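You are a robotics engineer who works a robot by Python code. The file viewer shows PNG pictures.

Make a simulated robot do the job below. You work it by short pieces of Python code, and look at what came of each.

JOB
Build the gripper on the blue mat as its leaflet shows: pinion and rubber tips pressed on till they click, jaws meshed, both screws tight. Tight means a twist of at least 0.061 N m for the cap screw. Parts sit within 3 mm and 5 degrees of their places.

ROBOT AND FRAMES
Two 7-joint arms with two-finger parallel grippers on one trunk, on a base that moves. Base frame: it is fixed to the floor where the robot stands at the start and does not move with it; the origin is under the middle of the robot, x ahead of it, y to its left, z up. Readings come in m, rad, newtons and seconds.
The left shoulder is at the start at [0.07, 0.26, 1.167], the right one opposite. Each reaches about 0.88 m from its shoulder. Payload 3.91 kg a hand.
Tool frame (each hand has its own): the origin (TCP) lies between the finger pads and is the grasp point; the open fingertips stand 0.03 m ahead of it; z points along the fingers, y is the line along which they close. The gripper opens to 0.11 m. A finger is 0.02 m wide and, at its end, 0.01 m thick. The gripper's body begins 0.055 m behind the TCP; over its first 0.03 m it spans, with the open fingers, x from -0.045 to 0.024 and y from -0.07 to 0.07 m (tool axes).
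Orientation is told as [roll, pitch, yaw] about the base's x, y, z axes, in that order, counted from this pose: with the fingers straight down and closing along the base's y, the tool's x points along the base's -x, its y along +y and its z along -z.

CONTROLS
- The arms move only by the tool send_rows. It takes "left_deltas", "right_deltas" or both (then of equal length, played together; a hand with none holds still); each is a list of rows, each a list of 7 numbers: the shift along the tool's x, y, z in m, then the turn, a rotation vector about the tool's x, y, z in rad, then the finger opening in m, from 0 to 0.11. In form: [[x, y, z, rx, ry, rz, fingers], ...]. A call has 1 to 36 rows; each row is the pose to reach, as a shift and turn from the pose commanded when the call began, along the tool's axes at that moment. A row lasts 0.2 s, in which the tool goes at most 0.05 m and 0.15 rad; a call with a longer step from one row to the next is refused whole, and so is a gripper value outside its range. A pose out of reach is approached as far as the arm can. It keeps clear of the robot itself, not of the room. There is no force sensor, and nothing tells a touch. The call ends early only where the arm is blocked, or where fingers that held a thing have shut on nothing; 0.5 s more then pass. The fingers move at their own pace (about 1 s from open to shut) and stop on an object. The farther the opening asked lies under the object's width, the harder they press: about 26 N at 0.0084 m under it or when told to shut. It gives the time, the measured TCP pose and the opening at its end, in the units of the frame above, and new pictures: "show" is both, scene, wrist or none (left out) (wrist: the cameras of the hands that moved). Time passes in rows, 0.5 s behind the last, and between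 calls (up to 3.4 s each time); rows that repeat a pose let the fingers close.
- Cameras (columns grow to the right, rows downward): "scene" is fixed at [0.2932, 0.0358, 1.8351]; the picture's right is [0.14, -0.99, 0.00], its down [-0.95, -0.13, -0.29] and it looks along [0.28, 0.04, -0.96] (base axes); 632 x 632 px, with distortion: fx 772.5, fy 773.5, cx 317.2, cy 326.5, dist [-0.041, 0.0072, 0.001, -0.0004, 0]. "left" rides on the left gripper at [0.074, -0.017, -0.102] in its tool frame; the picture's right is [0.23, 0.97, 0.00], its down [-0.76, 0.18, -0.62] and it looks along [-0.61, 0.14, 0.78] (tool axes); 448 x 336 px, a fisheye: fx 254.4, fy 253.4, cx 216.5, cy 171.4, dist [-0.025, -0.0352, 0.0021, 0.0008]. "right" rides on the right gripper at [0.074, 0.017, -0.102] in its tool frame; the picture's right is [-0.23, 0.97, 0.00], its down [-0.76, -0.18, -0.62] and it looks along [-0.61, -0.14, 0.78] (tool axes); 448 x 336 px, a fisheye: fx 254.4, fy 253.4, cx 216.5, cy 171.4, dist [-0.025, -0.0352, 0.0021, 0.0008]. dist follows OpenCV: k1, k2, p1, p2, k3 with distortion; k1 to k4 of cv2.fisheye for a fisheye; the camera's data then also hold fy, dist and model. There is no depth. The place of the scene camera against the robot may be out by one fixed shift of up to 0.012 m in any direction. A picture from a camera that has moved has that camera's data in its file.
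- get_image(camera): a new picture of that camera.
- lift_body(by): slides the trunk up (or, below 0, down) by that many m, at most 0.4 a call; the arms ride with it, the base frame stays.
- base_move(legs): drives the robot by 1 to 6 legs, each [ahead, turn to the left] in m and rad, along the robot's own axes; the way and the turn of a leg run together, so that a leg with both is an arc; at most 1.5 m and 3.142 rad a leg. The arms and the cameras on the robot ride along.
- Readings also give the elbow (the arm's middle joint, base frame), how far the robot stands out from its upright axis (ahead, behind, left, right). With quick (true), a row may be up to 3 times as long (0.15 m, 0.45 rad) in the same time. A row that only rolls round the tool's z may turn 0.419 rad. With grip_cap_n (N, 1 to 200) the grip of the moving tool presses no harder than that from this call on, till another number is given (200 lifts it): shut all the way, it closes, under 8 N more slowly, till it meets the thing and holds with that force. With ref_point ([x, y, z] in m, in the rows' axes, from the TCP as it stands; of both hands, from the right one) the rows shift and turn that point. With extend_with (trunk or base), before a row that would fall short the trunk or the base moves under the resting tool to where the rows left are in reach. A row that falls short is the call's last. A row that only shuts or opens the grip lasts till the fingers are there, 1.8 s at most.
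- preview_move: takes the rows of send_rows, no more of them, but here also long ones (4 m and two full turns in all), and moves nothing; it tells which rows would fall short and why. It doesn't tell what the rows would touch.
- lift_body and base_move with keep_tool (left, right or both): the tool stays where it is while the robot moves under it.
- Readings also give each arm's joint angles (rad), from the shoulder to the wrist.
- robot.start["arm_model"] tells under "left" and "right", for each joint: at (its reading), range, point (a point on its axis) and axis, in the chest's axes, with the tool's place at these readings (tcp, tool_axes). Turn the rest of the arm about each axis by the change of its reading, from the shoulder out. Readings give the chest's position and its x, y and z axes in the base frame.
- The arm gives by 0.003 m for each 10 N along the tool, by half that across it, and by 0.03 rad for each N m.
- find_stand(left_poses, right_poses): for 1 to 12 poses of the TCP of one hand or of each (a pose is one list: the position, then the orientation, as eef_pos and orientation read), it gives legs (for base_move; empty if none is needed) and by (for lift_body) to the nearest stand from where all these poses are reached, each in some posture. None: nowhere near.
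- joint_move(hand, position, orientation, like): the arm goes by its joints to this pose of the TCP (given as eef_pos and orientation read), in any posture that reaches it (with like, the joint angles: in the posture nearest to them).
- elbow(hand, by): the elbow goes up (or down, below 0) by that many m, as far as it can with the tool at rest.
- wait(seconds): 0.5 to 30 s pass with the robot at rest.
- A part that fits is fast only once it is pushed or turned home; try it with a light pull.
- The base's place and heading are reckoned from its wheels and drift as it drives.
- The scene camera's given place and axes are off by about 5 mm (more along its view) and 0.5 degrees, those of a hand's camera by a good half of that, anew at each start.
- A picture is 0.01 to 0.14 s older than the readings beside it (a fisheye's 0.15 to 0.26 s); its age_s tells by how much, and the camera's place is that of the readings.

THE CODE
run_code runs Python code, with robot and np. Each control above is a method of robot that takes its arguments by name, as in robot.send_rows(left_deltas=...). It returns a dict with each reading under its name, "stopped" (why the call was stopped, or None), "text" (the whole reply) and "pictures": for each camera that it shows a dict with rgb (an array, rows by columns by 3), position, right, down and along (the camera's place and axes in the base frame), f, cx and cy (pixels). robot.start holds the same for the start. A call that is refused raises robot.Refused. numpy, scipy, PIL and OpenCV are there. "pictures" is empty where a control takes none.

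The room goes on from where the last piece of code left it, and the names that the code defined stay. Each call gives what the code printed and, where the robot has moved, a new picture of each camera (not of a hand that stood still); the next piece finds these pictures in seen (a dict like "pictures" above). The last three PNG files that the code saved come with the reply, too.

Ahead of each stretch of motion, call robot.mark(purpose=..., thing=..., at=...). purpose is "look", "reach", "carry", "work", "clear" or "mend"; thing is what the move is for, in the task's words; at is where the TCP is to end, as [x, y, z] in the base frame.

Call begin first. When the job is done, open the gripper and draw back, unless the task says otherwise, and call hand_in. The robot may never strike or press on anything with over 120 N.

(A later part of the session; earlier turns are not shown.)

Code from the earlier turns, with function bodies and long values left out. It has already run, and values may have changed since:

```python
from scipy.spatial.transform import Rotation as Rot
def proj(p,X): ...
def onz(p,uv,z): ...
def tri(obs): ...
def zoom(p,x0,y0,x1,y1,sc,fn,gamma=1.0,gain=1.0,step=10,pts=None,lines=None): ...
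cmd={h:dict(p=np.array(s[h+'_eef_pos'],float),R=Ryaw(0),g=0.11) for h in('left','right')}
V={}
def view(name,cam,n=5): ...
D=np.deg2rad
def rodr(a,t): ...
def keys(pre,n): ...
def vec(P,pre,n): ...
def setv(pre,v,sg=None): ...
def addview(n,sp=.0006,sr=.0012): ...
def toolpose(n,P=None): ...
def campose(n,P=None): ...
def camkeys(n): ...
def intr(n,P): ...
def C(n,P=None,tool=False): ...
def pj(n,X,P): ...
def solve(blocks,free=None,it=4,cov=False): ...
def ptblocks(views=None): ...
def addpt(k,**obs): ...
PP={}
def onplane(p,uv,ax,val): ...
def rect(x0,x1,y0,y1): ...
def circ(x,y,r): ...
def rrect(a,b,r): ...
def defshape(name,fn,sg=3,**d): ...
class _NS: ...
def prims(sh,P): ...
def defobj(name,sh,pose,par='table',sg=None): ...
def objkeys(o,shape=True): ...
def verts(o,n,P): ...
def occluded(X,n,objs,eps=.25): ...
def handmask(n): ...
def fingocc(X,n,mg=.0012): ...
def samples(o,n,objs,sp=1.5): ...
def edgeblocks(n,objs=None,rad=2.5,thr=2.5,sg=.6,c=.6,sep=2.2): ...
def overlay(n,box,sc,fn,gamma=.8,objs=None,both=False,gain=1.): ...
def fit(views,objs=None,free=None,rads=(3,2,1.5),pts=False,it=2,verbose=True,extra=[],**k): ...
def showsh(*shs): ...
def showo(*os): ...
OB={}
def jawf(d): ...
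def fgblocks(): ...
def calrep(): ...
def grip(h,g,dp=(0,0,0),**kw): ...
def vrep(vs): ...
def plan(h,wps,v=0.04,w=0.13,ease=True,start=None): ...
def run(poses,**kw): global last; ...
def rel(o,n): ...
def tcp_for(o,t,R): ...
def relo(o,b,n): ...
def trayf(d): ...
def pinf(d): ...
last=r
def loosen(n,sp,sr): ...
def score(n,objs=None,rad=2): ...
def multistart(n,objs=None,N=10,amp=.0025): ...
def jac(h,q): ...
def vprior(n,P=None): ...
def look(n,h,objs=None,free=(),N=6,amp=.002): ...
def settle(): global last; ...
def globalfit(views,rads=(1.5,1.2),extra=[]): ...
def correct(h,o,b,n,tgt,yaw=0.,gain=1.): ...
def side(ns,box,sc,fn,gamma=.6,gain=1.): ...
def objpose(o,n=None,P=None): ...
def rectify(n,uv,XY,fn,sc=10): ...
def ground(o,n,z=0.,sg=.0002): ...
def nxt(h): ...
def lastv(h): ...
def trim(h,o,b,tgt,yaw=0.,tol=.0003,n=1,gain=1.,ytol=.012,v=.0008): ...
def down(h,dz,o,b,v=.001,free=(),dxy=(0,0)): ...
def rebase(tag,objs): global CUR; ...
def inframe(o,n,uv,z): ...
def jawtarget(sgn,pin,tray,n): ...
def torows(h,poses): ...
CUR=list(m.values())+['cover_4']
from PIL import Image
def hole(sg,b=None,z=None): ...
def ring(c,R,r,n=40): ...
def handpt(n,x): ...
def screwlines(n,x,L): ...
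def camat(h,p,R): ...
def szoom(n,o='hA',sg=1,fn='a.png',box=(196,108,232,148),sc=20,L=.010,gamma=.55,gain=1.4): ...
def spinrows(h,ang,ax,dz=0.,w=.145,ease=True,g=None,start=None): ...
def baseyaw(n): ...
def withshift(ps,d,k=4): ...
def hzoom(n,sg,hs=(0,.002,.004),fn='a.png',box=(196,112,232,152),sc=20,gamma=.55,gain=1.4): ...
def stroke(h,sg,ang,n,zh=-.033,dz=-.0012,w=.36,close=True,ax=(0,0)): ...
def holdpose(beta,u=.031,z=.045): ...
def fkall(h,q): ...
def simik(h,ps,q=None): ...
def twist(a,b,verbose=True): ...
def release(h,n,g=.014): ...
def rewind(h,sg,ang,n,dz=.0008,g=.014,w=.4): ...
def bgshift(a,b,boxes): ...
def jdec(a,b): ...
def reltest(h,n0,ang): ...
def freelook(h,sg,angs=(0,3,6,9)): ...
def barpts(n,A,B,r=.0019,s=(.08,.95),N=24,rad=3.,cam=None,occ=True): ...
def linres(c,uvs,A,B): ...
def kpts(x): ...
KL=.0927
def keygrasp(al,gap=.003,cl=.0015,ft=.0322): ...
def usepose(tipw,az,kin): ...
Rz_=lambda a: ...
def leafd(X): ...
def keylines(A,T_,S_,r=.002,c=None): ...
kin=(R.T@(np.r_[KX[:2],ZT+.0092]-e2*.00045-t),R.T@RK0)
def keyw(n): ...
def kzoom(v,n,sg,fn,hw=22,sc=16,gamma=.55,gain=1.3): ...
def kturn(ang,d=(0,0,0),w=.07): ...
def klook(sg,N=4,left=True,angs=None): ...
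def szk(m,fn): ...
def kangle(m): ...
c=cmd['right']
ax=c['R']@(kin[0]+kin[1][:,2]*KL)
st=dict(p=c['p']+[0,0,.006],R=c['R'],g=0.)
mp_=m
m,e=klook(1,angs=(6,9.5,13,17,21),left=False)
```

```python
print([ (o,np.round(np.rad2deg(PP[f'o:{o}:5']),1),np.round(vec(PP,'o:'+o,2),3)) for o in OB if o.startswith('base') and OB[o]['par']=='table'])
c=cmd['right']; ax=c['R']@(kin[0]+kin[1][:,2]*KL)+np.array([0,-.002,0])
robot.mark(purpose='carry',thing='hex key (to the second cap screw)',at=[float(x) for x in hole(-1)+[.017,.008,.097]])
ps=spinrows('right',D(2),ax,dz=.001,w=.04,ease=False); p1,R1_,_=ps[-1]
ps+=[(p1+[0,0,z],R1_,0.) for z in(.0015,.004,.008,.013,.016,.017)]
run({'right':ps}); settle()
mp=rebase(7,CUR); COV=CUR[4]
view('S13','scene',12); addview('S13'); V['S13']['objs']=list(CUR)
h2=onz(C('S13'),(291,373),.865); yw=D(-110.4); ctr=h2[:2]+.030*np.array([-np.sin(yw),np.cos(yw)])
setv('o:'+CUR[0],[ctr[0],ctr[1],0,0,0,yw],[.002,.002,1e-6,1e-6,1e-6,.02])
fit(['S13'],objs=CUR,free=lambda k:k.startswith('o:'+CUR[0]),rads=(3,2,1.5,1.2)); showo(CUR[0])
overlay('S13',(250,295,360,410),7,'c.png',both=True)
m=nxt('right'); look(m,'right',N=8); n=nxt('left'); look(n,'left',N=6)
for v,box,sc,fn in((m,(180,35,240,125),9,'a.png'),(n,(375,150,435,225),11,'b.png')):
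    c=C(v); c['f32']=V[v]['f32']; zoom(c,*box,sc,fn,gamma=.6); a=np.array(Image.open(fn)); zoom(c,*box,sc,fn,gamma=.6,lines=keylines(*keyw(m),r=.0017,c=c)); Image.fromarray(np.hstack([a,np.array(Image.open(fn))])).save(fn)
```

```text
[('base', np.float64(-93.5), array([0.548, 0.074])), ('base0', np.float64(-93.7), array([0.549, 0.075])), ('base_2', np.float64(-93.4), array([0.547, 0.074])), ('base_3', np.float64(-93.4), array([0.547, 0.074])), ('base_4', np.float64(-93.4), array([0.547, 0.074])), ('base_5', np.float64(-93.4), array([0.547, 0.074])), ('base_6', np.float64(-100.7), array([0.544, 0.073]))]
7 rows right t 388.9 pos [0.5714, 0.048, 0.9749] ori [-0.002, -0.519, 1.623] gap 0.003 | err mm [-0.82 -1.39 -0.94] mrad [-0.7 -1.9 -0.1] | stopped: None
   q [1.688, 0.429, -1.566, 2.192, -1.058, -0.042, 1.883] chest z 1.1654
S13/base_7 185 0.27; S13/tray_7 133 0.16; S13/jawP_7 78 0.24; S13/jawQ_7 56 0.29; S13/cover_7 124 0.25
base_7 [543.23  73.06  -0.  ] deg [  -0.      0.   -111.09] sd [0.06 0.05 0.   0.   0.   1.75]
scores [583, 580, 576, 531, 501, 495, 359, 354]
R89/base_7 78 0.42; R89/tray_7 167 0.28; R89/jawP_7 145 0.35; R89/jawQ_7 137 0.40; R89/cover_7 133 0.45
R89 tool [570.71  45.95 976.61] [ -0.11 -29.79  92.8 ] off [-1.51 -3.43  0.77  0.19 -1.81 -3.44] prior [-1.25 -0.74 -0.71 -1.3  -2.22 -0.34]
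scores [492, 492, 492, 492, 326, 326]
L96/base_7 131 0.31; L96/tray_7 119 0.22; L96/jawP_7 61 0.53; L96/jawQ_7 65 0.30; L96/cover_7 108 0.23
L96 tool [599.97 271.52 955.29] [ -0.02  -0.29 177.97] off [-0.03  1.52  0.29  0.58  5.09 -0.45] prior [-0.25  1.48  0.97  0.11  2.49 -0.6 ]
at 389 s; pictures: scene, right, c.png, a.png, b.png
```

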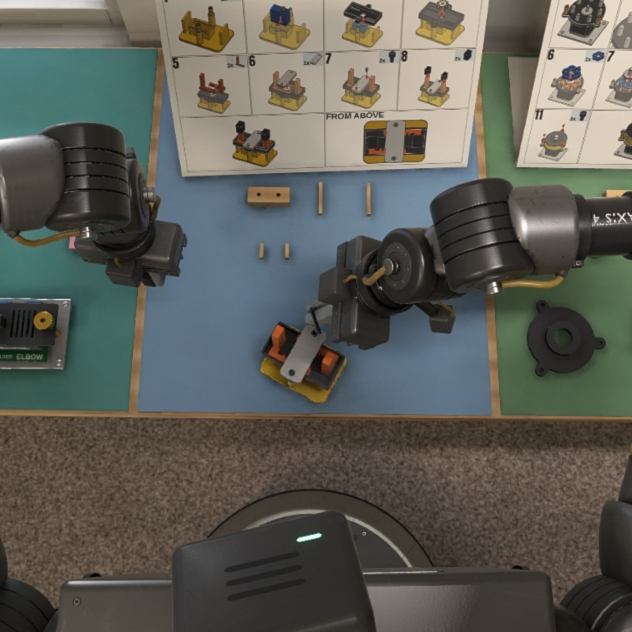

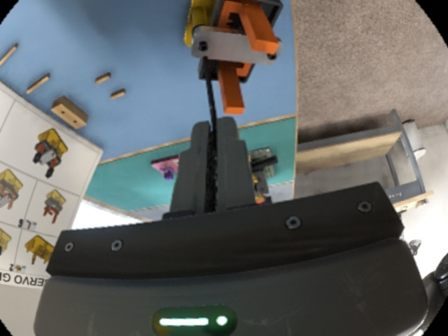

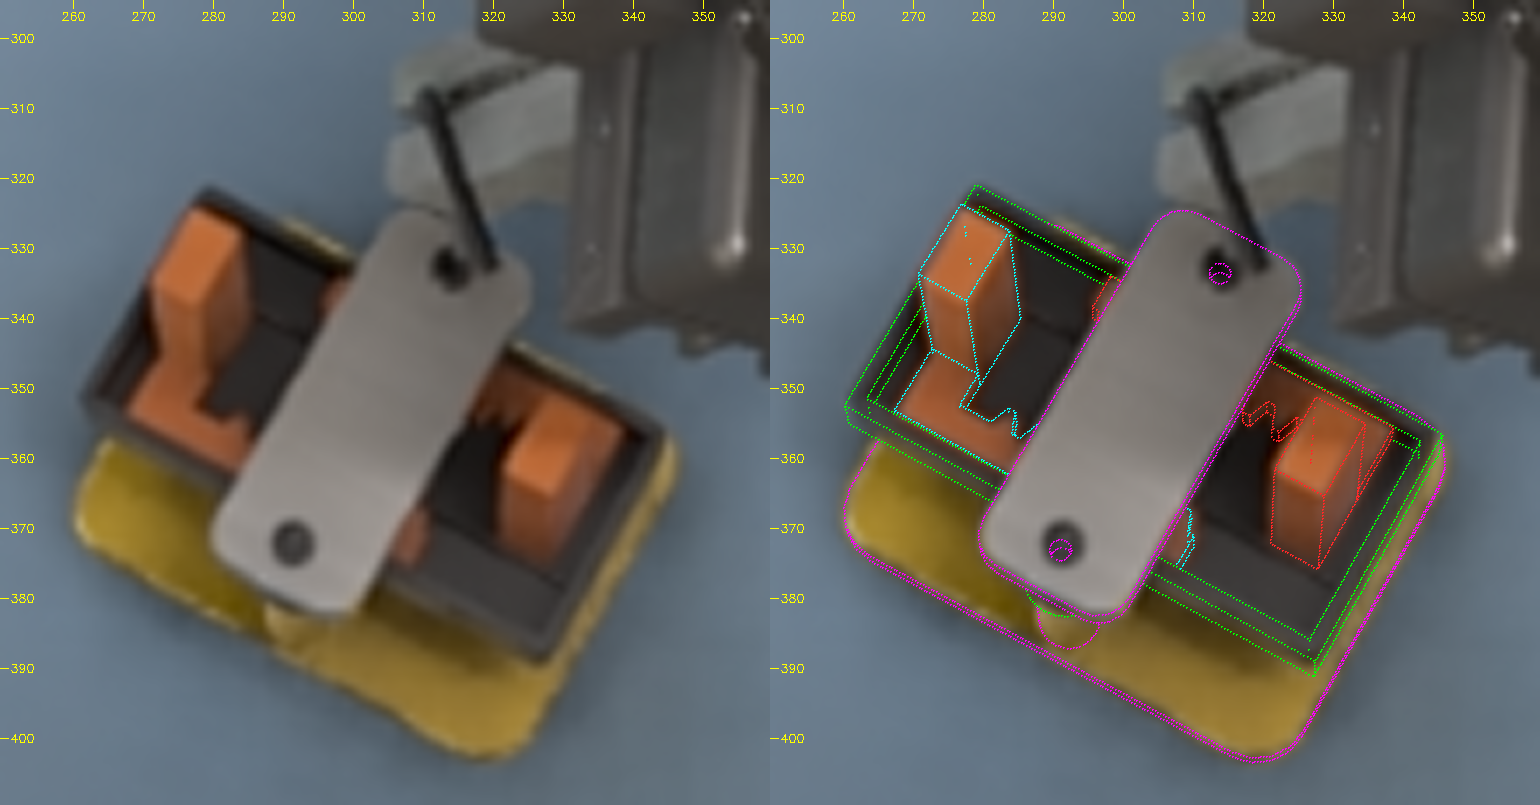

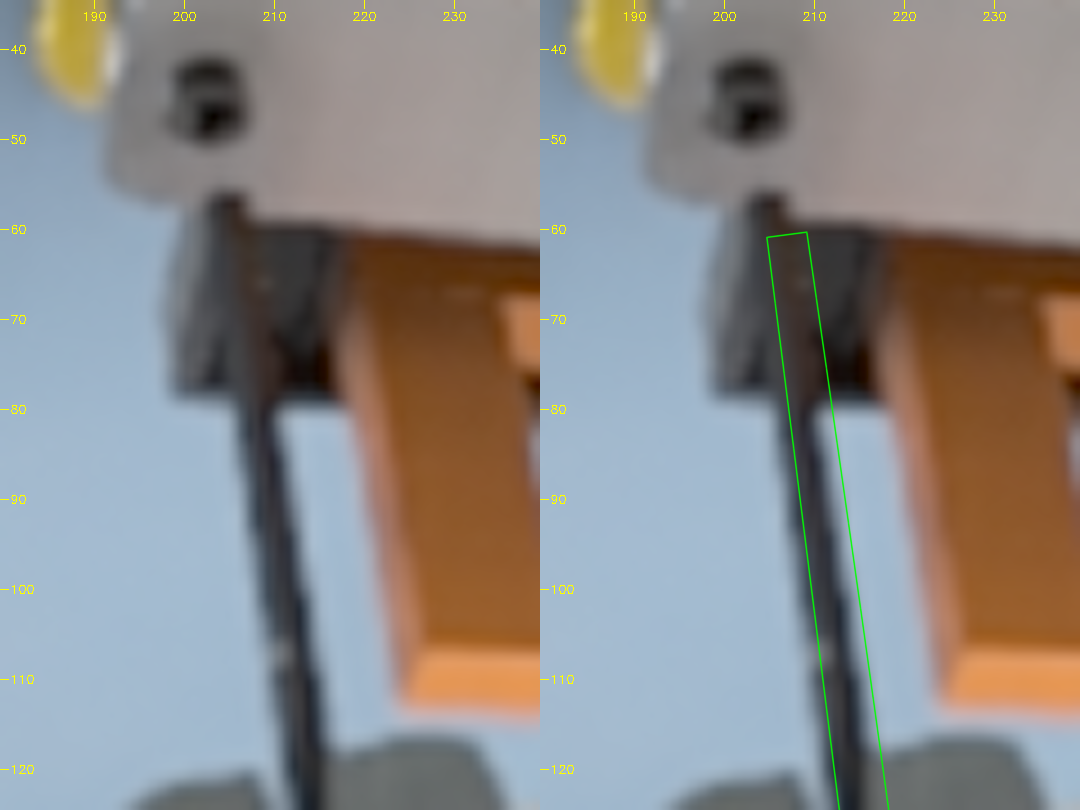

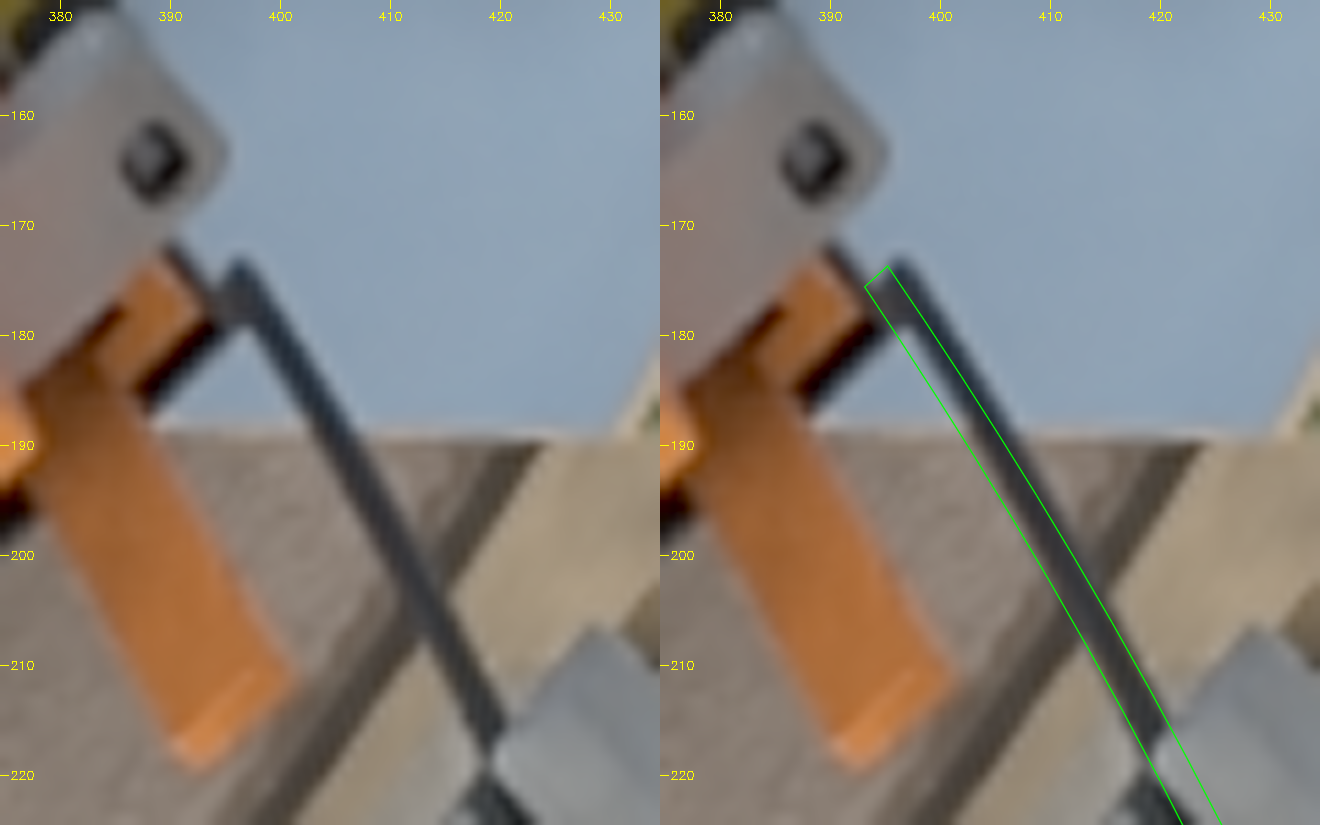

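```python
import inspect
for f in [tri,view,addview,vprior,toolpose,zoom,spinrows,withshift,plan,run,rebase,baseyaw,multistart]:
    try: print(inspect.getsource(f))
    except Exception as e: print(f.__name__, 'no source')
print(lastv('right'),lastv('left'))
m,e=klook(1,N=8)
print(hole(1),hole(-1))
```

```text
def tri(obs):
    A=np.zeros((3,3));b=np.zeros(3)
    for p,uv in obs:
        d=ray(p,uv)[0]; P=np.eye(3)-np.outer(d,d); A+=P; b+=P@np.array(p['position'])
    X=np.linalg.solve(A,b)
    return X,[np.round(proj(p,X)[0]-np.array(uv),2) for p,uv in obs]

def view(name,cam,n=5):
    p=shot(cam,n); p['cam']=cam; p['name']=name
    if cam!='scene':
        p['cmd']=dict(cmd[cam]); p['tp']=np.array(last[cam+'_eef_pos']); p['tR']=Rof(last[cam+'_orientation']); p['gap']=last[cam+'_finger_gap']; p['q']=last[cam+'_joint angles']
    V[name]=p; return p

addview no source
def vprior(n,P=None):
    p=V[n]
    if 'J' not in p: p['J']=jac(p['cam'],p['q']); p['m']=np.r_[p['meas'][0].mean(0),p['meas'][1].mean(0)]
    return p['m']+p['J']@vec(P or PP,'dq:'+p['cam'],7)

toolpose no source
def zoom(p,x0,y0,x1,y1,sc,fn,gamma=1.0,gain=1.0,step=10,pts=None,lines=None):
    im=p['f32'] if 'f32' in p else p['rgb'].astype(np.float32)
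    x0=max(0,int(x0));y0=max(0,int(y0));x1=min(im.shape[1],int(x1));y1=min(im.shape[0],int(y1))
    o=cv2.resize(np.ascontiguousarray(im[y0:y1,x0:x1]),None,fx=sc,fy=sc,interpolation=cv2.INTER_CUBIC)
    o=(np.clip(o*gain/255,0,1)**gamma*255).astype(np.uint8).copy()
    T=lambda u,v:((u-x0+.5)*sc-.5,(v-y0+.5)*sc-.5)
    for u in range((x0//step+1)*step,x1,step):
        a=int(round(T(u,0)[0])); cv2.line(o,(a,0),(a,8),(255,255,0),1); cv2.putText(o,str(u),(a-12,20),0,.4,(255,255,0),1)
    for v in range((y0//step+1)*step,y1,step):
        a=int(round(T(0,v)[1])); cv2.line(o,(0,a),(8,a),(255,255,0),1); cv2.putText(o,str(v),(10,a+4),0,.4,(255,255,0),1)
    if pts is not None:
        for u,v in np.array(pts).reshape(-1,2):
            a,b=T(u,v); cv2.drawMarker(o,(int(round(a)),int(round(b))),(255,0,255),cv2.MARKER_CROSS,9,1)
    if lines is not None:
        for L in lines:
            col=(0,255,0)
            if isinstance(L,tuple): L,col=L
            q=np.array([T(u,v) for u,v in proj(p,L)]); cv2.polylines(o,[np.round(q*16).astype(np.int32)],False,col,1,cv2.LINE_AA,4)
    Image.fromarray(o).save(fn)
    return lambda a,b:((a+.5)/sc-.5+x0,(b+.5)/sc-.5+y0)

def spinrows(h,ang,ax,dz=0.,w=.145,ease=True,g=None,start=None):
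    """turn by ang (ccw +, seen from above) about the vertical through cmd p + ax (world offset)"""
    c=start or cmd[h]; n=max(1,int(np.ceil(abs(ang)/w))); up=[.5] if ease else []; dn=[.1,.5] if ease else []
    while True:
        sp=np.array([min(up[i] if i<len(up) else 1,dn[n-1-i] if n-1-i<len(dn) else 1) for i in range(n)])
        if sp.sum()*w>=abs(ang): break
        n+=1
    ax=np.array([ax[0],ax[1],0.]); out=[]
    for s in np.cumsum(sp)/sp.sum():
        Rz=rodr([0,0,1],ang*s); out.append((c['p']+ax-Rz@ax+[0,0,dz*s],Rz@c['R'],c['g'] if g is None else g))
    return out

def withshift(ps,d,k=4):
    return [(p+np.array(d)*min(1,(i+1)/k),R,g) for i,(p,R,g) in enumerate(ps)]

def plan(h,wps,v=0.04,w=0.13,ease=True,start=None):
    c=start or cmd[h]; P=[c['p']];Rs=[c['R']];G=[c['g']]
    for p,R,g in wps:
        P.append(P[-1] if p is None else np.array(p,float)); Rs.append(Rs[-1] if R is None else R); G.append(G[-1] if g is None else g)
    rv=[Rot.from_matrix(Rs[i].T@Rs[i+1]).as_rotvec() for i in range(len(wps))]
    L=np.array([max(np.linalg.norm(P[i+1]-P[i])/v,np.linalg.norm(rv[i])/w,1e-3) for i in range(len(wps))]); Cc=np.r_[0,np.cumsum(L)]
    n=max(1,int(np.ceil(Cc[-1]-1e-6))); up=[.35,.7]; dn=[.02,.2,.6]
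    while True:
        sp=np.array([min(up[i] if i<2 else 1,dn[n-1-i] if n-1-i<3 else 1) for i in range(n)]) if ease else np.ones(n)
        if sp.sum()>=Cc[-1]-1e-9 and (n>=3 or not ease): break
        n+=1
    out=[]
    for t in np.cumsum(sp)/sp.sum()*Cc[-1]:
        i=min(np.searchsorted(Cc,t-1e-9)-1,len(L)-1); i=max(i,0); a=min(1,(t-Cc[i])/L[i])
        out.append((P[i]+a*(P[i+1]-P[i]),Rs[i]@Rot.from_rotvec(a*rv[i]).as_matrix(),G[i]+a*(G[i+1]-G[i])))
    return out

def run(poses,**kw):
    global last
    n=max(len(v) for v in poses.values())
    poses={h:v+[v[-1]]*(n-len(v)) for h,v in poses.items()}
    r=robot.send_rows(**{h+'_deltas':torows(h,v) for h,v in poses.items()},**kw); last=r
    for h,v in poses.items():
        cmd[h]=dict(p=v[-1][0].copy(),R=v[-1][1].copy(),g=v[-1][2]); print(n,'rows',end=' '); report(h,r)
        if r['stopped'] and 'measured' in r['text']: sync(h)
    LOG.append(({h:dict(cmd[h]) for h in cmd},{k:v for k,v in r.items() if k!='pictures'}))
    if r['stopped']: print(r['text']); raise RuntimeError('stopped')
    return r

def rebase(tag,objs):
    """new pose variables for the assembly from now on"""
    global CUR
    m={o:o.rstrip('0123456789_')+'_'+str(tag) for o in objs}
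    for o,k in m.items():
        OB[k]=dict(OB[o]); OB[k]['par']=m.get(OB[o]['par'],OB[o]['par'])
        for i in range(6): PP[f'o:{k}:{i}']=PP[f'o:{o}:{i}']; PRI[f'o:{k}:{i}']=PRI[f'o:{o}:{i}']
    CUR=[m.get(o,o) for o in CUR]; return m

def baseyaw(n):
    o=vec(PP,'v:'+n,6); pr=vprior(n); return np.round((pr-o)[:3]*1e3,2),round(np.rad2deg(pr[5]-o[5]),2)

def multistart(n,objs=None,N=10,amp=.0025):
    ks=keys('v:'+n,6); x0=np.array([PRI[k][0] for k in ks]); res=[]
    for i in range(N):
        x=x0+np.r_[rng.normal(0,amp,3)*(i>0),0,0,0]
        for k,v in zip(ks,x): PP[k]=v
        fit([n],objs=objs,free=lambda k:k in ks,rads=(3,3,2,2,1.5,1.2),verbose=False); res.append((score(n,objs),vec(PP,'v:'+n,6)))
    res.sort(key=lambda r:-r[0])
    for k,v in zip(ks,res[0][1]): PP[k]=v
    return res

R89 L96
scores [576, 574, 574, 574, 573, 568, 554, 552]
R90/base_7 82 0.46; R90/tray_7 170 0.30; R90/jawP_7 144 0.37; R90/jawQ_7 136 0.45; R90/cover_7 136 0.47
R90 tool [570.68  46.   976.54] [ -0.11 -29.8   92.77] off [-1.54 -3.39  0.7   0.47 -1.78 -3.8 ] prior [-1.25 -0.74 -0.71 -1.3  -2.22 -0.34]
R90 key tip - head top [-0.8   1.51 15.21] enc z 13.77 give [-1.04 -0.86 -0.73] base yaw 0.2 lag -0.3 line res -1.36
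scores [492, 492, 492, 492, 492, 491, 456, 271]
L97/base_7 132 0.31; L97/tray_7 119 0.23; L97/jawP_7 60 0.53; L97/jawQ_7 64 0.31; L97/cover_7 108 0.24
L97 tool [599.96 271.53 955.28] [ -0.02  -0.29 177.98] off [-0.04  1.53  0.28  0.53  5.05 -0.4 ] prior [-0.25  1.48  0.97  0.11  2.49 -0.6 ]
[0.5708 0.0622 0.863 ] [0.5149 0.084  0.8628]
at 389 s; pictures: a.png, b.png
```

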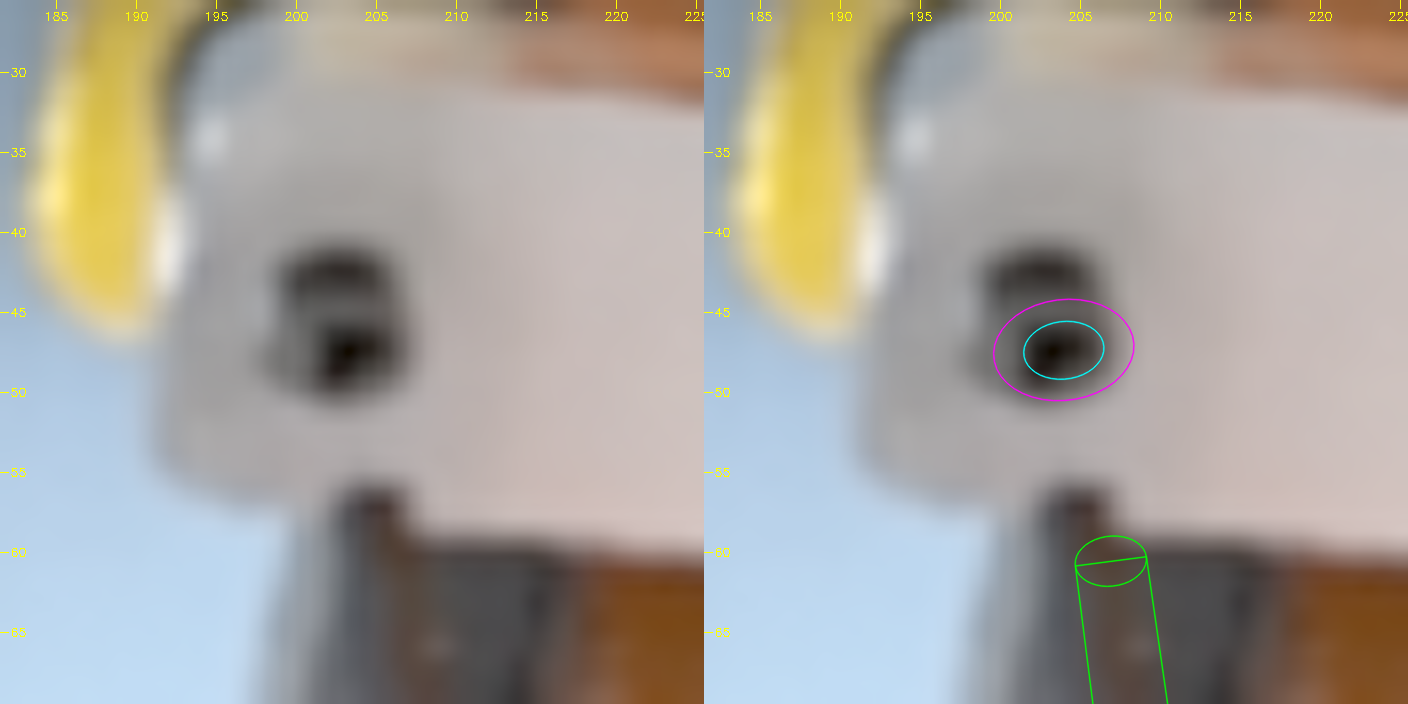

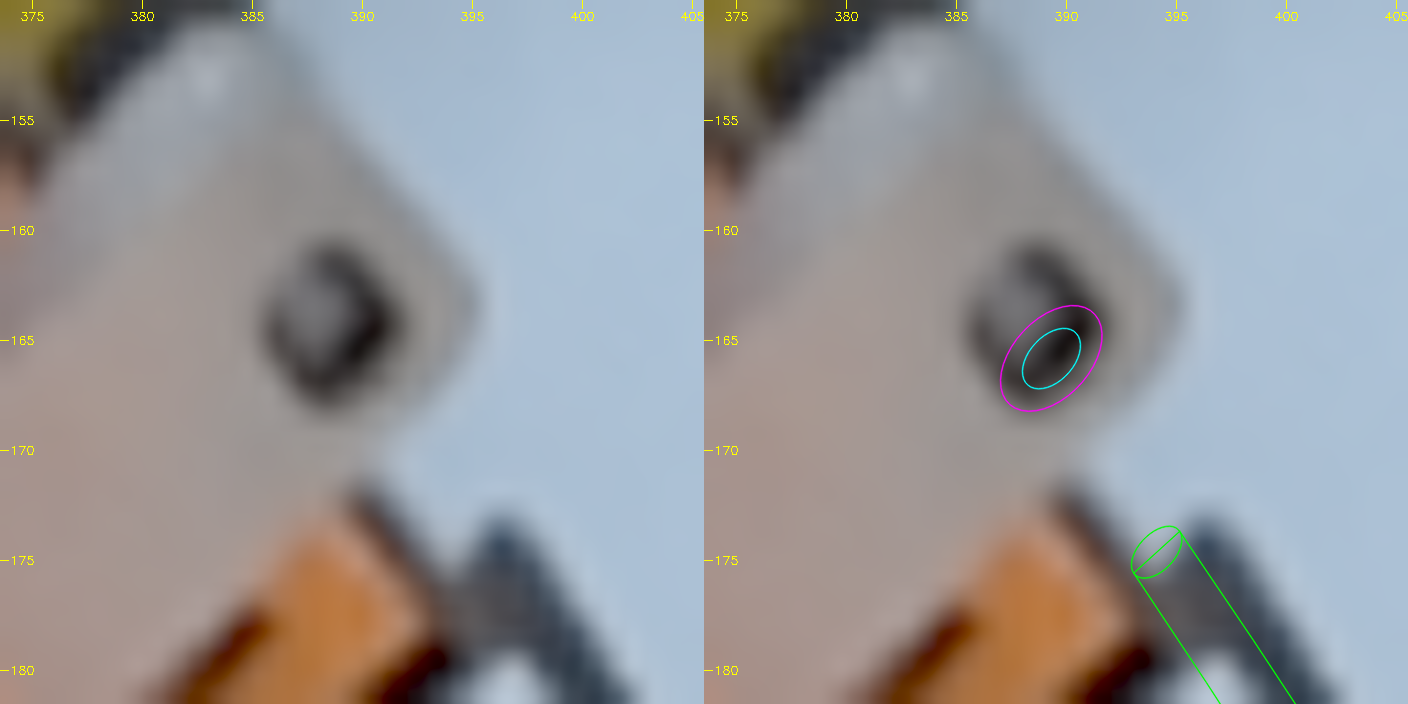

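```python
cR=C('R90'); cL=C('L97')
X,res=tri([(cR,(205.0,57.6)),(cL,(396.2,174.8))]); print(X,res,(X-hole(1))*1e3)
t,R=toolpose('R90'); xt=R.T@(X-t); print(xt*1e3,(kin[0]+kin[1][:,2]*KL)*1e3, np.linalg.norm(xt-kin[0]))
for nm,c,fn in(('R90',cR,'a.png'),('L97',cL,'b.png')):
    c['f32']=V[nm]['f32']
A,T_,S_=keyw('R90')
zoom(cR,130,0,330,200,5,'a.png',gamma=.6,gain=1.2,lines=keylines(A,X,S_,.0017,cR))
zoom(cL,300,120,448,270,6,'b.png',gamma=.6,gain=1.2,lines=keylines(A,X,S_,.0017,cL))
szk('R90','c.png')
```

```text
[0.5707 0.0601 0.8823] [array([0.21, 0.03]), array([ 0.08, -0.11])] [-0.1158 -2.0942 19.3726]
[34.6198 -0.5454 88.7312] [31.5477 -0.0317 90.6762] 0.09261038826878254
at 389 s; pictures: a.png, b.png, c.png
```

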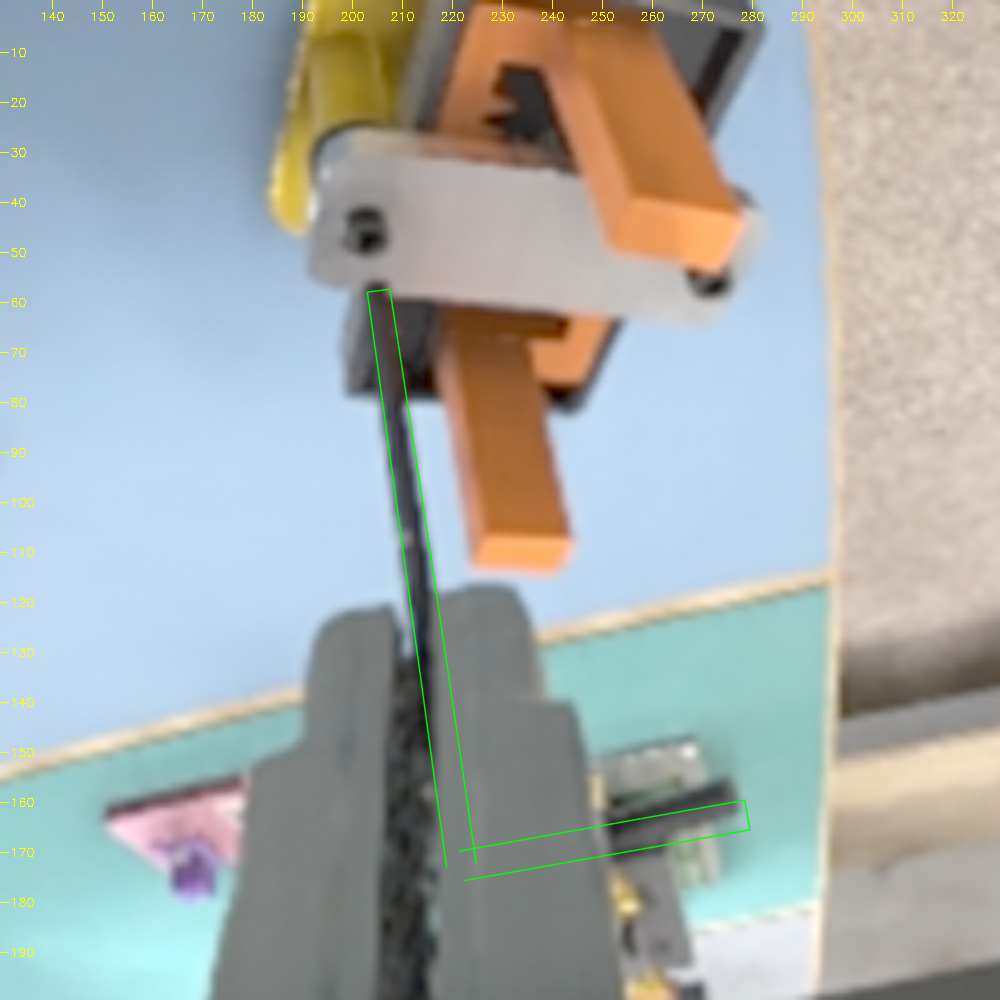

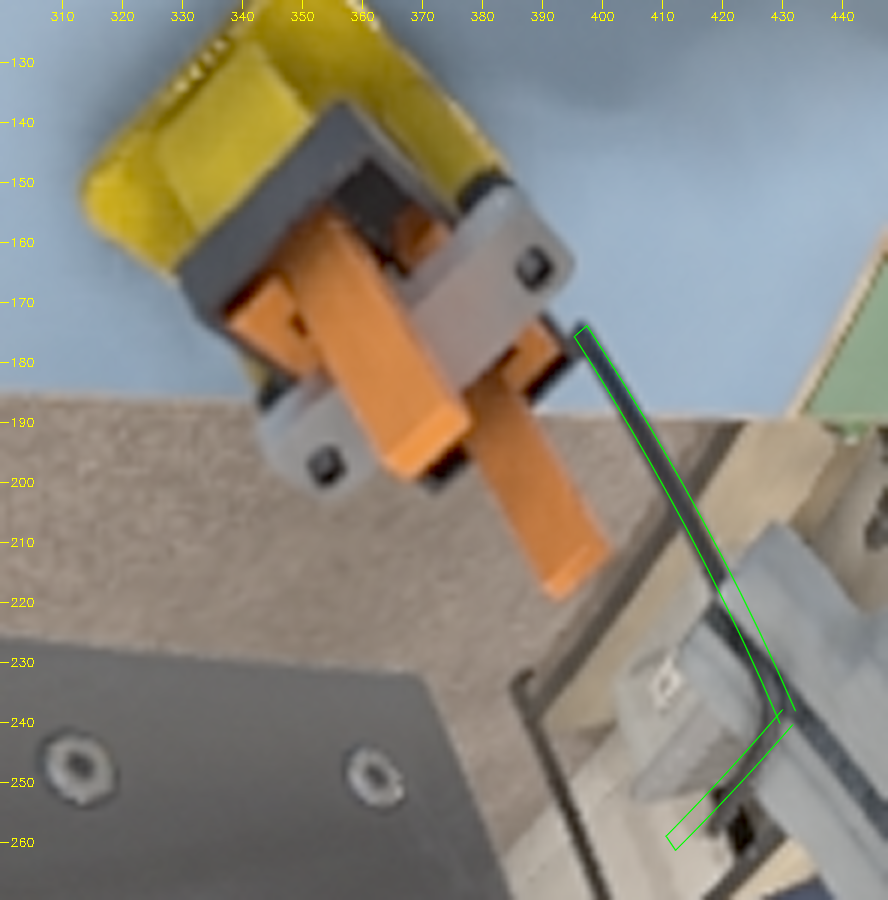

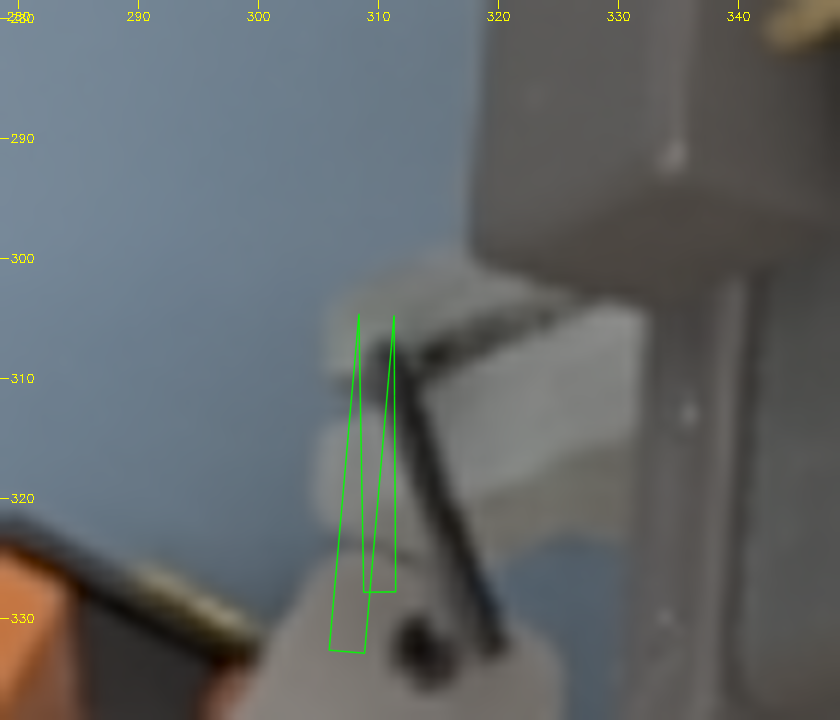

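```python
from scipy.optimize import least_squares
kin0=kin
PR=barpts('R90',A,X,r=.0016,s=(.45,.95),N=24,rad=3,occ=False); PL=barpts('L97',A,X,r=.0016,s=(.42,.95),N=24,rad=2,occ=False)
print(len(PR),len(PL))
uR=np.array([p[0] for p in PR]); uL=np.array([p[0] for p in PL])
t,R=toolpose('R90')
def rs(x):
    a=t+R@x[:3]; b=t+R@x[3:]
    return np.r_[linres(cR,uR,a,b)/.3,linres(cL,uL,a,b)/.3,(proj(cR,b)[0]-(205.0,57.6))/.3,(proj(cL,b)[0]-(396.2,174.8))/.5,(np.linalg.norm(a-b)-KL)/1e-4,(x[:3]-kin0[0])/.001]
s=least_squares(rs,np.r_[kin0[0],xt],loss='soft_l1'); print(s.x*1e3, np.round(s.fun,1))
zk=s.x[3:]-s.x[:3]; zk/=np.linalg.norm(zk); print(np.rad2deg(np.arctan2(zk[0],zk[2])),np.rad2deg(np.arcsin(zk[1])),'world',R@zk)
```

```text
17 24
[-17.3145  -0.8857  12.425   34.4314  -0.8464  89.3411] [-0.  -0.3 -0.3  0.2  0.1 -0.9 -0.   0.5 -0.8 -0.5  0.1 -0.2 -0.5 -0.7  0.5  9.9 -4.1 -0.1 -0.3  1.   1.8 -3.1 -1.3 -1.  -0.9 -0.4 -0.1 -0.5 -0.6  0.3  0.2
 -0.2 -0.1  0.2 -0.   0.1  0.1  0.2 -0.  -0.2 -0.3 -0.3  0.6 -0.4 -1.2  0.  -2.8 -0.9  2.2]
33.93097331520877 0.02433151511873124 world [ 0.0047 -0.0719 -0.9974]
at 389 s; pictures: none, as the robot has not moved
```

```python
def mkkin(a,b):
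    z=(b-a)/np.linalg.norm(b-a); x=np.array([0,1.,0]); x-=z*(x@z); x/=np.linalg.norm(x); return (b-z*KL,np.c_[x,np.cross(z,x),z])
kin=mkkin(np.array([-.0159,-.0008,.0109]),np.array([.0356,-.00075,.0880])); print(kin)
c=cmd['right']; tip0=c['p']+c['R']@(kin[0]+kin[1][:,2]*KL); print(tip0)
tip1=hole(-1)+[0.001,0.0007,.004+.008]
p1,R1=usepose(tip1,D(12),kin)
ps=plan('right',[(p1,R1,None)],v=.03,w=.14)
# keep the key tip on a straight, slightly arched line
Rs=[q[1] for q in ps]; tot=np.linalg.norm(Rot.from_matrix(c['R'].T@R1).as_rotvec()); arm=kin[0]+kin[1][:,2]*KL
PS=[]
for Rr in Rs:
    s_=np.linalg.norm(Rot.from_matrix(c['R'].T@Rr).as_rotvec())/tot
    PS.append((tip0+s_*(tip1-tip0)+[0,0,.004*np.sin(np.pi*s_)]-Rr@arm,Rr,0.0))
print(len(PS))
st=dict(p=PS[-1][0],R=PS[-1][1],g=0.)
P2=spinrows('right',-D(110),st['R']@arm,w=.14,start=st)
r=robot.preview_move(right_deltas=torows('right',PS+P2)); print(r['text'][:600])
try:
    q=simik('right',PS+P2); print(q)
except Exception as ex: print(ex)
```

```text
34385273e-15)), (array([ 1.8661, -0.0382, -1.8968,  1.5703, -1.1604,  0.8776,  0.1322]), array([[ 0.2482, -0.1649,  1.1655],
       [ 0.259 , -0.2365,  1.1655],
       [ 0.3656, -0.216 ,  1.1985],
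       [ 0.6119, -0.1389,  1.2658],
       [ 0.6218,  0.0858,  1.2013],
       [ 0.6427,  0.0956,  1.1274],
       [ 0.6125,  0.0924,  1.0815],
       [ 0.5384,  0.0847,  0.9691]]), np.float64(1.1399326608734436e-15)), (array([ 1.8861, -0.0816, -1.9318,  1.5462, -1.1635,  0.9109,  0.0475]), array([[ 0.2482, -0.1649,  1.1655],
       [ 0.259 , -0.2365,  1.1655],
       [ 0.364 , -0.2113,  1.2006],
       [ 0.6057, -0.1238,  1.2713],
       [ 0.6159,  0.0987,  1.1996],
       [ 0.6394,  0.106 ,  1.1261],
       [ 0.6095,  0.1005,  1.0804],
       [ 0.5358,  0.087 ,  0.9681]]), np.float64(1.2127010248327421e-15)), (array([ 1.8929, -0.0962, -1.9436,  1.5386, -1.1641,  0.9216,  0.0196]), array([[ 0.2482, -0.1649,  1.1655],
       [ 0.259 , -0.2365,  1.1655],
       [ 0.3633, -0.2097,  1.2013],
       [ 0.6035, -0.1187,  1.2732],
       [ 0.6138,  0.103 ,  1.199 ],
       [ 0.6382,  0.1095,  1.1257],
       [ 0.6083,  0.1032,  1.08  ],
       [ 0.535 ,  0.0878,  0.9678]]), np.float64(8.348684990559038e-16)), (array([ 1.8935, -0.0977, -1.9448,  1.5379, -1.1641,  0.9227,  0.0168]), array([[ 0.2482, -0.1649,  1.1655],
       [ 0.259 , -0.2365,  1.1655],
       [ 0.3633, -0.2096,  1.2013],
       [ 0.6032, -0.1182,  1.2734],
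       [ 0.6136,  0.1034,  1.1989],
       [ 0.638 ,  0.1098,  1.1257],
       [ 0.6082,  0.1034,  1.08  ],
       [ 0.5349,  0.0879,  0.9678]]), np.float64(1.0047686304431635e-15)), (array([ 1.8721, -0.0596, -1.91  ,  1.5624, -1.1603,  0.8907,  0.0942]), array([[ 0.2482, -0.1649,  1.1655],
       [ 0.259 , -0.2365,  1.1655],
       [ 0.365 , -0.2137,  1.1991],
       [ 0.6093, -0.1313,  1.2673],
       [ 0.6178,  0.0925,  1.1996],
       [ 0.6395,  0.1014,  1.1257],
       [ 0.6093,  0.0971,  1.08  ],
       [ 0.5351,  0.0866,  0.9678]]), np.float64(6.485362916961092e-16)), (array([ 1.8301,  0.0142, -1.8428,  1.6169, -1.1478,  0.8232,  0.2511]), array([[ 0.2482, -0.1649,  1.1655],
       [ 0.259 , -0.2365,  1.1655],
       [ 0.3677, -0.2217,  1.1946],
       [ 0.6195, -0.1573,  1.2546],
       [ 0.6243,  0.0702,  1.2001],
       [ 0.6406,  0.0845,  1.1257],
       [ 0.6101,  0.0843,  1.08  ],
       [ 0.5352,  0.084 ,  0.9678]]), np.float64(7.11483672546854e-16)), (array([ 1.7903,  0.0838, -1.7811,  1.6773, -1.1295,  0.7517,  0.4091]), array([[ 0.2482, -0.1649,  1.1655],
       [ 0.259 , -0.2365,  1.1655],
       [ 0.3696, -0.2294,  1.1901],
       [ 0.6269, -0.1824,  1.2419],
       [ 0.6279,  0.0478,  1.1997],
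       [ 0.6394,  0.0675,  1.1257],
       [ 0.6092,  0.0715,  1.08  ],
       [ 0.5349,  0.0814,  0.9678]]), np.float64(3.9356280293498325e-16)), (array([ 1.7534,  0.1482, -1.7259,  1.742 , -1.1071,  0.6765,  0.5665]), array([[ 0.2482, -0.1649,  1.1655],
       [ 0.259 , -0.2365,  1.1655],
       [ 0.3706, -0.2366,  1.1859],
       [ 0.632 , -0.2061,  1.2296],
       [ 0.6287,  0.0259,  1.1987],
       [ 0.6359,  0.0509,  1.1257],
       [ 0.6065,  0.059 ,  1.08  ],
       [ 0.5343,  0.0788,  0.9678]]), np.float64(7.228397715118013e-16)), (array([ 1.7201,  0.2069, -1.678 ,  1.8098, -1.0827,  0.5972,  0.7223]), array([[ 0.2482, -0.1649,  1.1655],
       [ 0.259 , -0.2365,  1.1655],
       [ 0.3711, -0.2431,  1.182 ],
       [ 0.6349, -0.2279,  1.2183],
       [ 0.6268,  0.0051,  1.1972],
       [ 0.6303,  0.0349,  1.1257],
       [ 0.6022,  0.0469,  1.08  ],
       [ 0.5333,  0.0764,  0.9678]]), np.float64(7.8292315885359e-16)), (array([ 1.6909,  0.2592, -1.6375,  1.8792, -1.0579,  0.5137,  0.8762]), array([[ 0.2482, -0.1649,  1.1655],
       [ 0.259 , -0.2365,  1.1655],
       [ 0.371 , -0.249 ,  1.1787],
       [ 0.6361, -0.2474,  1.2083],
       [ 0.6223, -0.0142,  1.1954],
       [ 0.6224,  0.0198,  1.1257],
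       [ 0.5963,  0.0355,  1.08  ],
       [ 0.532 ,  0.0741,  0.9678]]), np.float64(1.817146287714903e-15)), (array([ 1.6663,  0.3045, -1.6044,  1.9494, -1.0348,  0.4255,  1.0284]), array([[ 0.2482, -0.1649,  1.1655],
       [ 0.259 , -0.2365,  1.1655],
       [ 0.3707, -0.254 ,  1.1759],
       [ 0.6361, -0.2645,  1.1998],
       [ 0.6155, -0.0314,  1.1936],
       [ 0.6127,  0.006 ,  1.1257],
       [ 0.5889,  0.0251,  1.08  ],
       [ 0.5304,  0.072 ,  0.9678]]), np.float64(7.968718629892413e-16)), (array([ 1.6468,  0.3422, -1.5784,  2.0195, -1.0149,  0.3326,  1.18  ]), array([[ 0.2482, -0.1649,  1.1655],
       [ 0.259 , -0.2365,  1.1655],
       [ 0.3701, -0.2582,  1.1736],
       [ 0.6353, -0.2786,  1.1932],
       [ 0.6067, -0.0463,  1.192 ],
       [ 0.6011, -0.0065,  1.1257],
       [ 0.5801,  0.0157,  1.08  ],
       [ 0.5286,  0.0701,  0.9678]]), np.float64(4.187783337692693e-16)), (array([ 1.6328,  0.3712, -1.5594,  2.0885, -1.0002,  0.2351,  1.3326]), array([[ 0.2482, -0.1649,  1.1655],
       [ 0.259 , -0.2365,  1.1655],
       [ 0.3695, -0.2614,  1.1721],
       [ 0.6343, -0.2895,  1.1885],
       [ 0.5961, -0.0586,  1.1907],
       [ 0.5879, -0.0172,  1.1257],
       [ 0.5702,  0.0076,  1.08  ],
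       [ 0.5265,  0.0685,  0.9678]]), np.float64(1.0628882705655923e-15)), (array([ 1.6248,  0.3905, -1.5471,  2.1557, -0.9922,  0.1336,  1.4884]), array([[ 0.2482, -0.1649,  1.1655],
       [ 0.259 , -0.2365,  1.1655],
       [ 0.3691, -0.2636,  1.1712],
       [ 0.6333, -0.2967,  1.1858],
       [ 0.584 , -0.0679,  1.1901],
       [ 0.5734, -0.026 ,  1.1257],
       [ 0.5592,  0.001 ,  1.08  ],
       [ 0.5242,  0.0673,  0.9678]]), np.float64(1.1883032602703586e-15)), (array([ 1.6238,  0.3986, -1.5417,  2.2204, -0.9928,  0.0289,  1.6504]), array([[ 0.2482, -0.1649,  1.1655],
       [ 0.259 , -0.2365,  1.1655],
       [ 0.3689, -0.2645,  1.1711],
       [ 0.6328, -0.2998,  1.1856],
       [ 0.5707, -0.0741,  1.19  ],
       [ 0.5579, -0.0328,  1.1257],
       [ 0.5474, -0.0041,  1.08  ],
       [ 0.5217,  0.0663,  0.9678]]), np.float64(4.683377817887188e-16)), (array([ 1.6306,  0.3939, -1.5436,  2.2816, -1.0034, -0.0771,  1.8226]), array([[ 0.2482, -0.1649,  1.1655],
       [ 0.259 , -0.2365,  1.1655],
       [ 0.3689, -0.2639,  1.1718],
       [ 0.633 , -0.298 ,  1.188 ],
       [ 0.5561, -0.0769,  1.1908],
       [ 0.5415, -0.0374,  1.1257],
       [ 0.5351, -0.0076,  1.08  ],
       [ 0.5192,  0.0657,  0.9678]]), np.float64(3.8953220263056455e-16)), (array([ 1.6469,  0.3743, -1.5536,  2.3385, -1.0255, -0.1819,  2.0095]), array([[ 0.2482, -0.1649,  1.1655],
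       [ 0.259 , -0.2365,  1.1655],
       [ 0.3693, -0.2618,  1.1736],
       [ 0.6337, -0.2907,  1.1937],
       [ 0.5403, -0.0761,  1.1924],
       [ 0.5247, -0.0398,  1.1257],
       [ 0.5224, -0.0094,  1.08  ],
       [ 0.5166,  0.0654,  0.9678]]), np.float64(4.293634670121643e-16)), (array([ 1.6744,  0.3376, -1.5731,  2.3901, -1.0599, -0.282 ,  2.2161]), array([[ 0.2482, -0.1649,  1.1655],
       [ 0.259 , -0.2365,  1.1655],
       [ 0.3699, -0.2578,  1.1766],
       [ 0.6346, -0.277 ,  1.2035],
       [ 0.5232, -0.0713,  1.1948],
       [ 0.5077, -0.0399,  1.1257],
       [ 0.5096, -0.0094,  1.08  ],
       [ 0.514 ,  0.0655,  0.9678]]), np.float64(5.089044565000801e-16)), (array([ 1.6929,  0.3123, -1.5869,  2.4135, -1.0814, -0.3288,  2.3283]), array([[ 0.2482, -0.1649,  1.1655],
       [ 0.259 , -0.2365,  1.1655],
       [ 0.3702, -0.255 ,  1.1787],
       [ 0.6348, -0.2676,  1.2101],
       [ 0.514 , -0.0675,  1.1962],
       [ 0.4993, -0.039 ,  1.1257],
       [ 0.5032, -0.0087,  1.08  ],
       [ 0.5127,  0.0656,  0.9678]]), np.float64(8.631319718995996e-16)), (array([ 1.6971,  0.3066, -1.59  ,  2.418 , -1.086 , -0.3378,  2.3515]), array([[ 0.2482, -0.1649,  1.1655],
       [ 0.259 , -0.2365,  1.1655],
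       [ 0.3703, -0.2543,  1.1792],
       [ 0.6347, -0.2654,  1.2116],
       [ 0.5121, -0.0666,  1.1965],
       [ 0.4976, -0.0388,  1.1257],
       [ 0.5019, -0.0085,  1.08  ],
       [ 0.5124,  0.0657,  0.9678]]), np.float64(3.484166688791251e-16))]
at 389 s; pictures: scene
```

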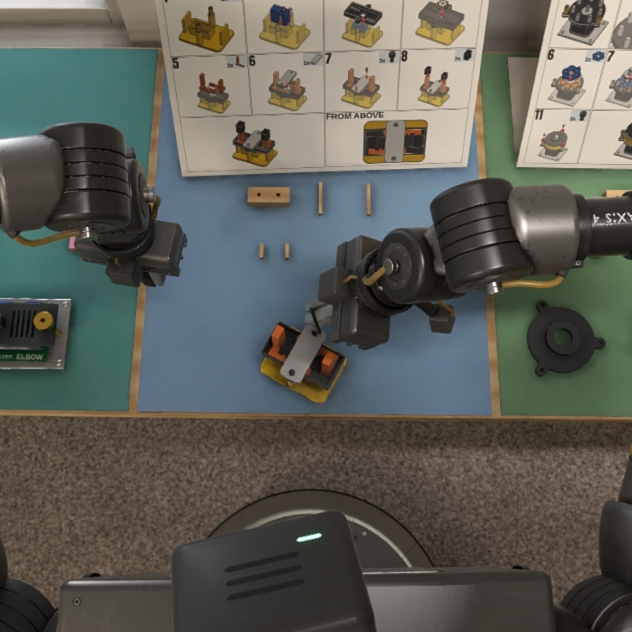

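```python
c=cmd['right']; p1,R1=usepose(tip1,D(6),kin)
ps=plan('right',[(p1,R1,None)],v=.03,w=.14)
tot=np.linalg.norm(Rot.from_matrix(c['R'].T@R1).as_rotvec()); PS=[]
for _,Rr,_g in ps:
    s_=np.linalg.norm(Rot.from_matrix(c['R'].T@Rr).as_rotvec())/tot
    PS.append((tip0+s_*(tip1-tip0)+[0,0,.004*np.sin(np.pi*s_)]-Rr@arm,Rr,0.0))
r=robot.preview_move(right_deltas=torows('right',PS)); print(r['text'][:300])
robot.mark(purpose='carry',thing='hex key to second cap screw',at=list(map(float,p1)))
run({'right':PS}); settle()
m,e=klook(-1,N=8)
```

```text
every row is in reach
15 rows right t 392.6 pos [0.5344, 0.0872, 0.9679] ori [0.004, -0.588, -3.041] gap 0.003 | err mm [-0.73  1.31  0.15] mrad [-3.8 -1.3 -1.9] | stopped: None
   q [1.861, -0.044, -1.895, 1.574, -1.154, 0.873, 0.14] chest z 1.1667
scores [540, 539, 538, 538, 537, 357, 315, 221]
R91/base_7 4 0.20; R91/tray_7 206 0.24; R91/jawP_7 142 0.51; R91/jawQ_7 180 0.42; R91/cover_7 67 0.36
R91 tool [537.16  87.52 967.69] [   0.36  -33.85 -174.18] off [ 2.03  1.63 -0.06 -5.92  1.35  0.38] prior [-0.29  1.43  0.19 -2.95 -1.56 -2.94]
R91 key tip - head top [2.91 1.77 7.97] enc z 8.16 give [-0.15  1.22  0.16] base yaw -0.19 lag -2.9 line res 0.31
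scores [471, 469, 469, 469, 469, 469, 468, 467]
L98/base_7 124 0.34; L98/tray_7 121 0.20; L98/jawP_7 59 0.50; L98/jawQ_7 65 0.29; L98/cover_7 108 0.30
L98 tool [600.01 271.63 955.58] [ -0.05  -0.22 177.97] off [ 0.01  1.63  0.58  0.92  3.76 -0.56] prior [-0.14  1.6   0.5   0.8   2.61 -0.35]
at 393 s; pictures: scene, right, a.png, b.png
```

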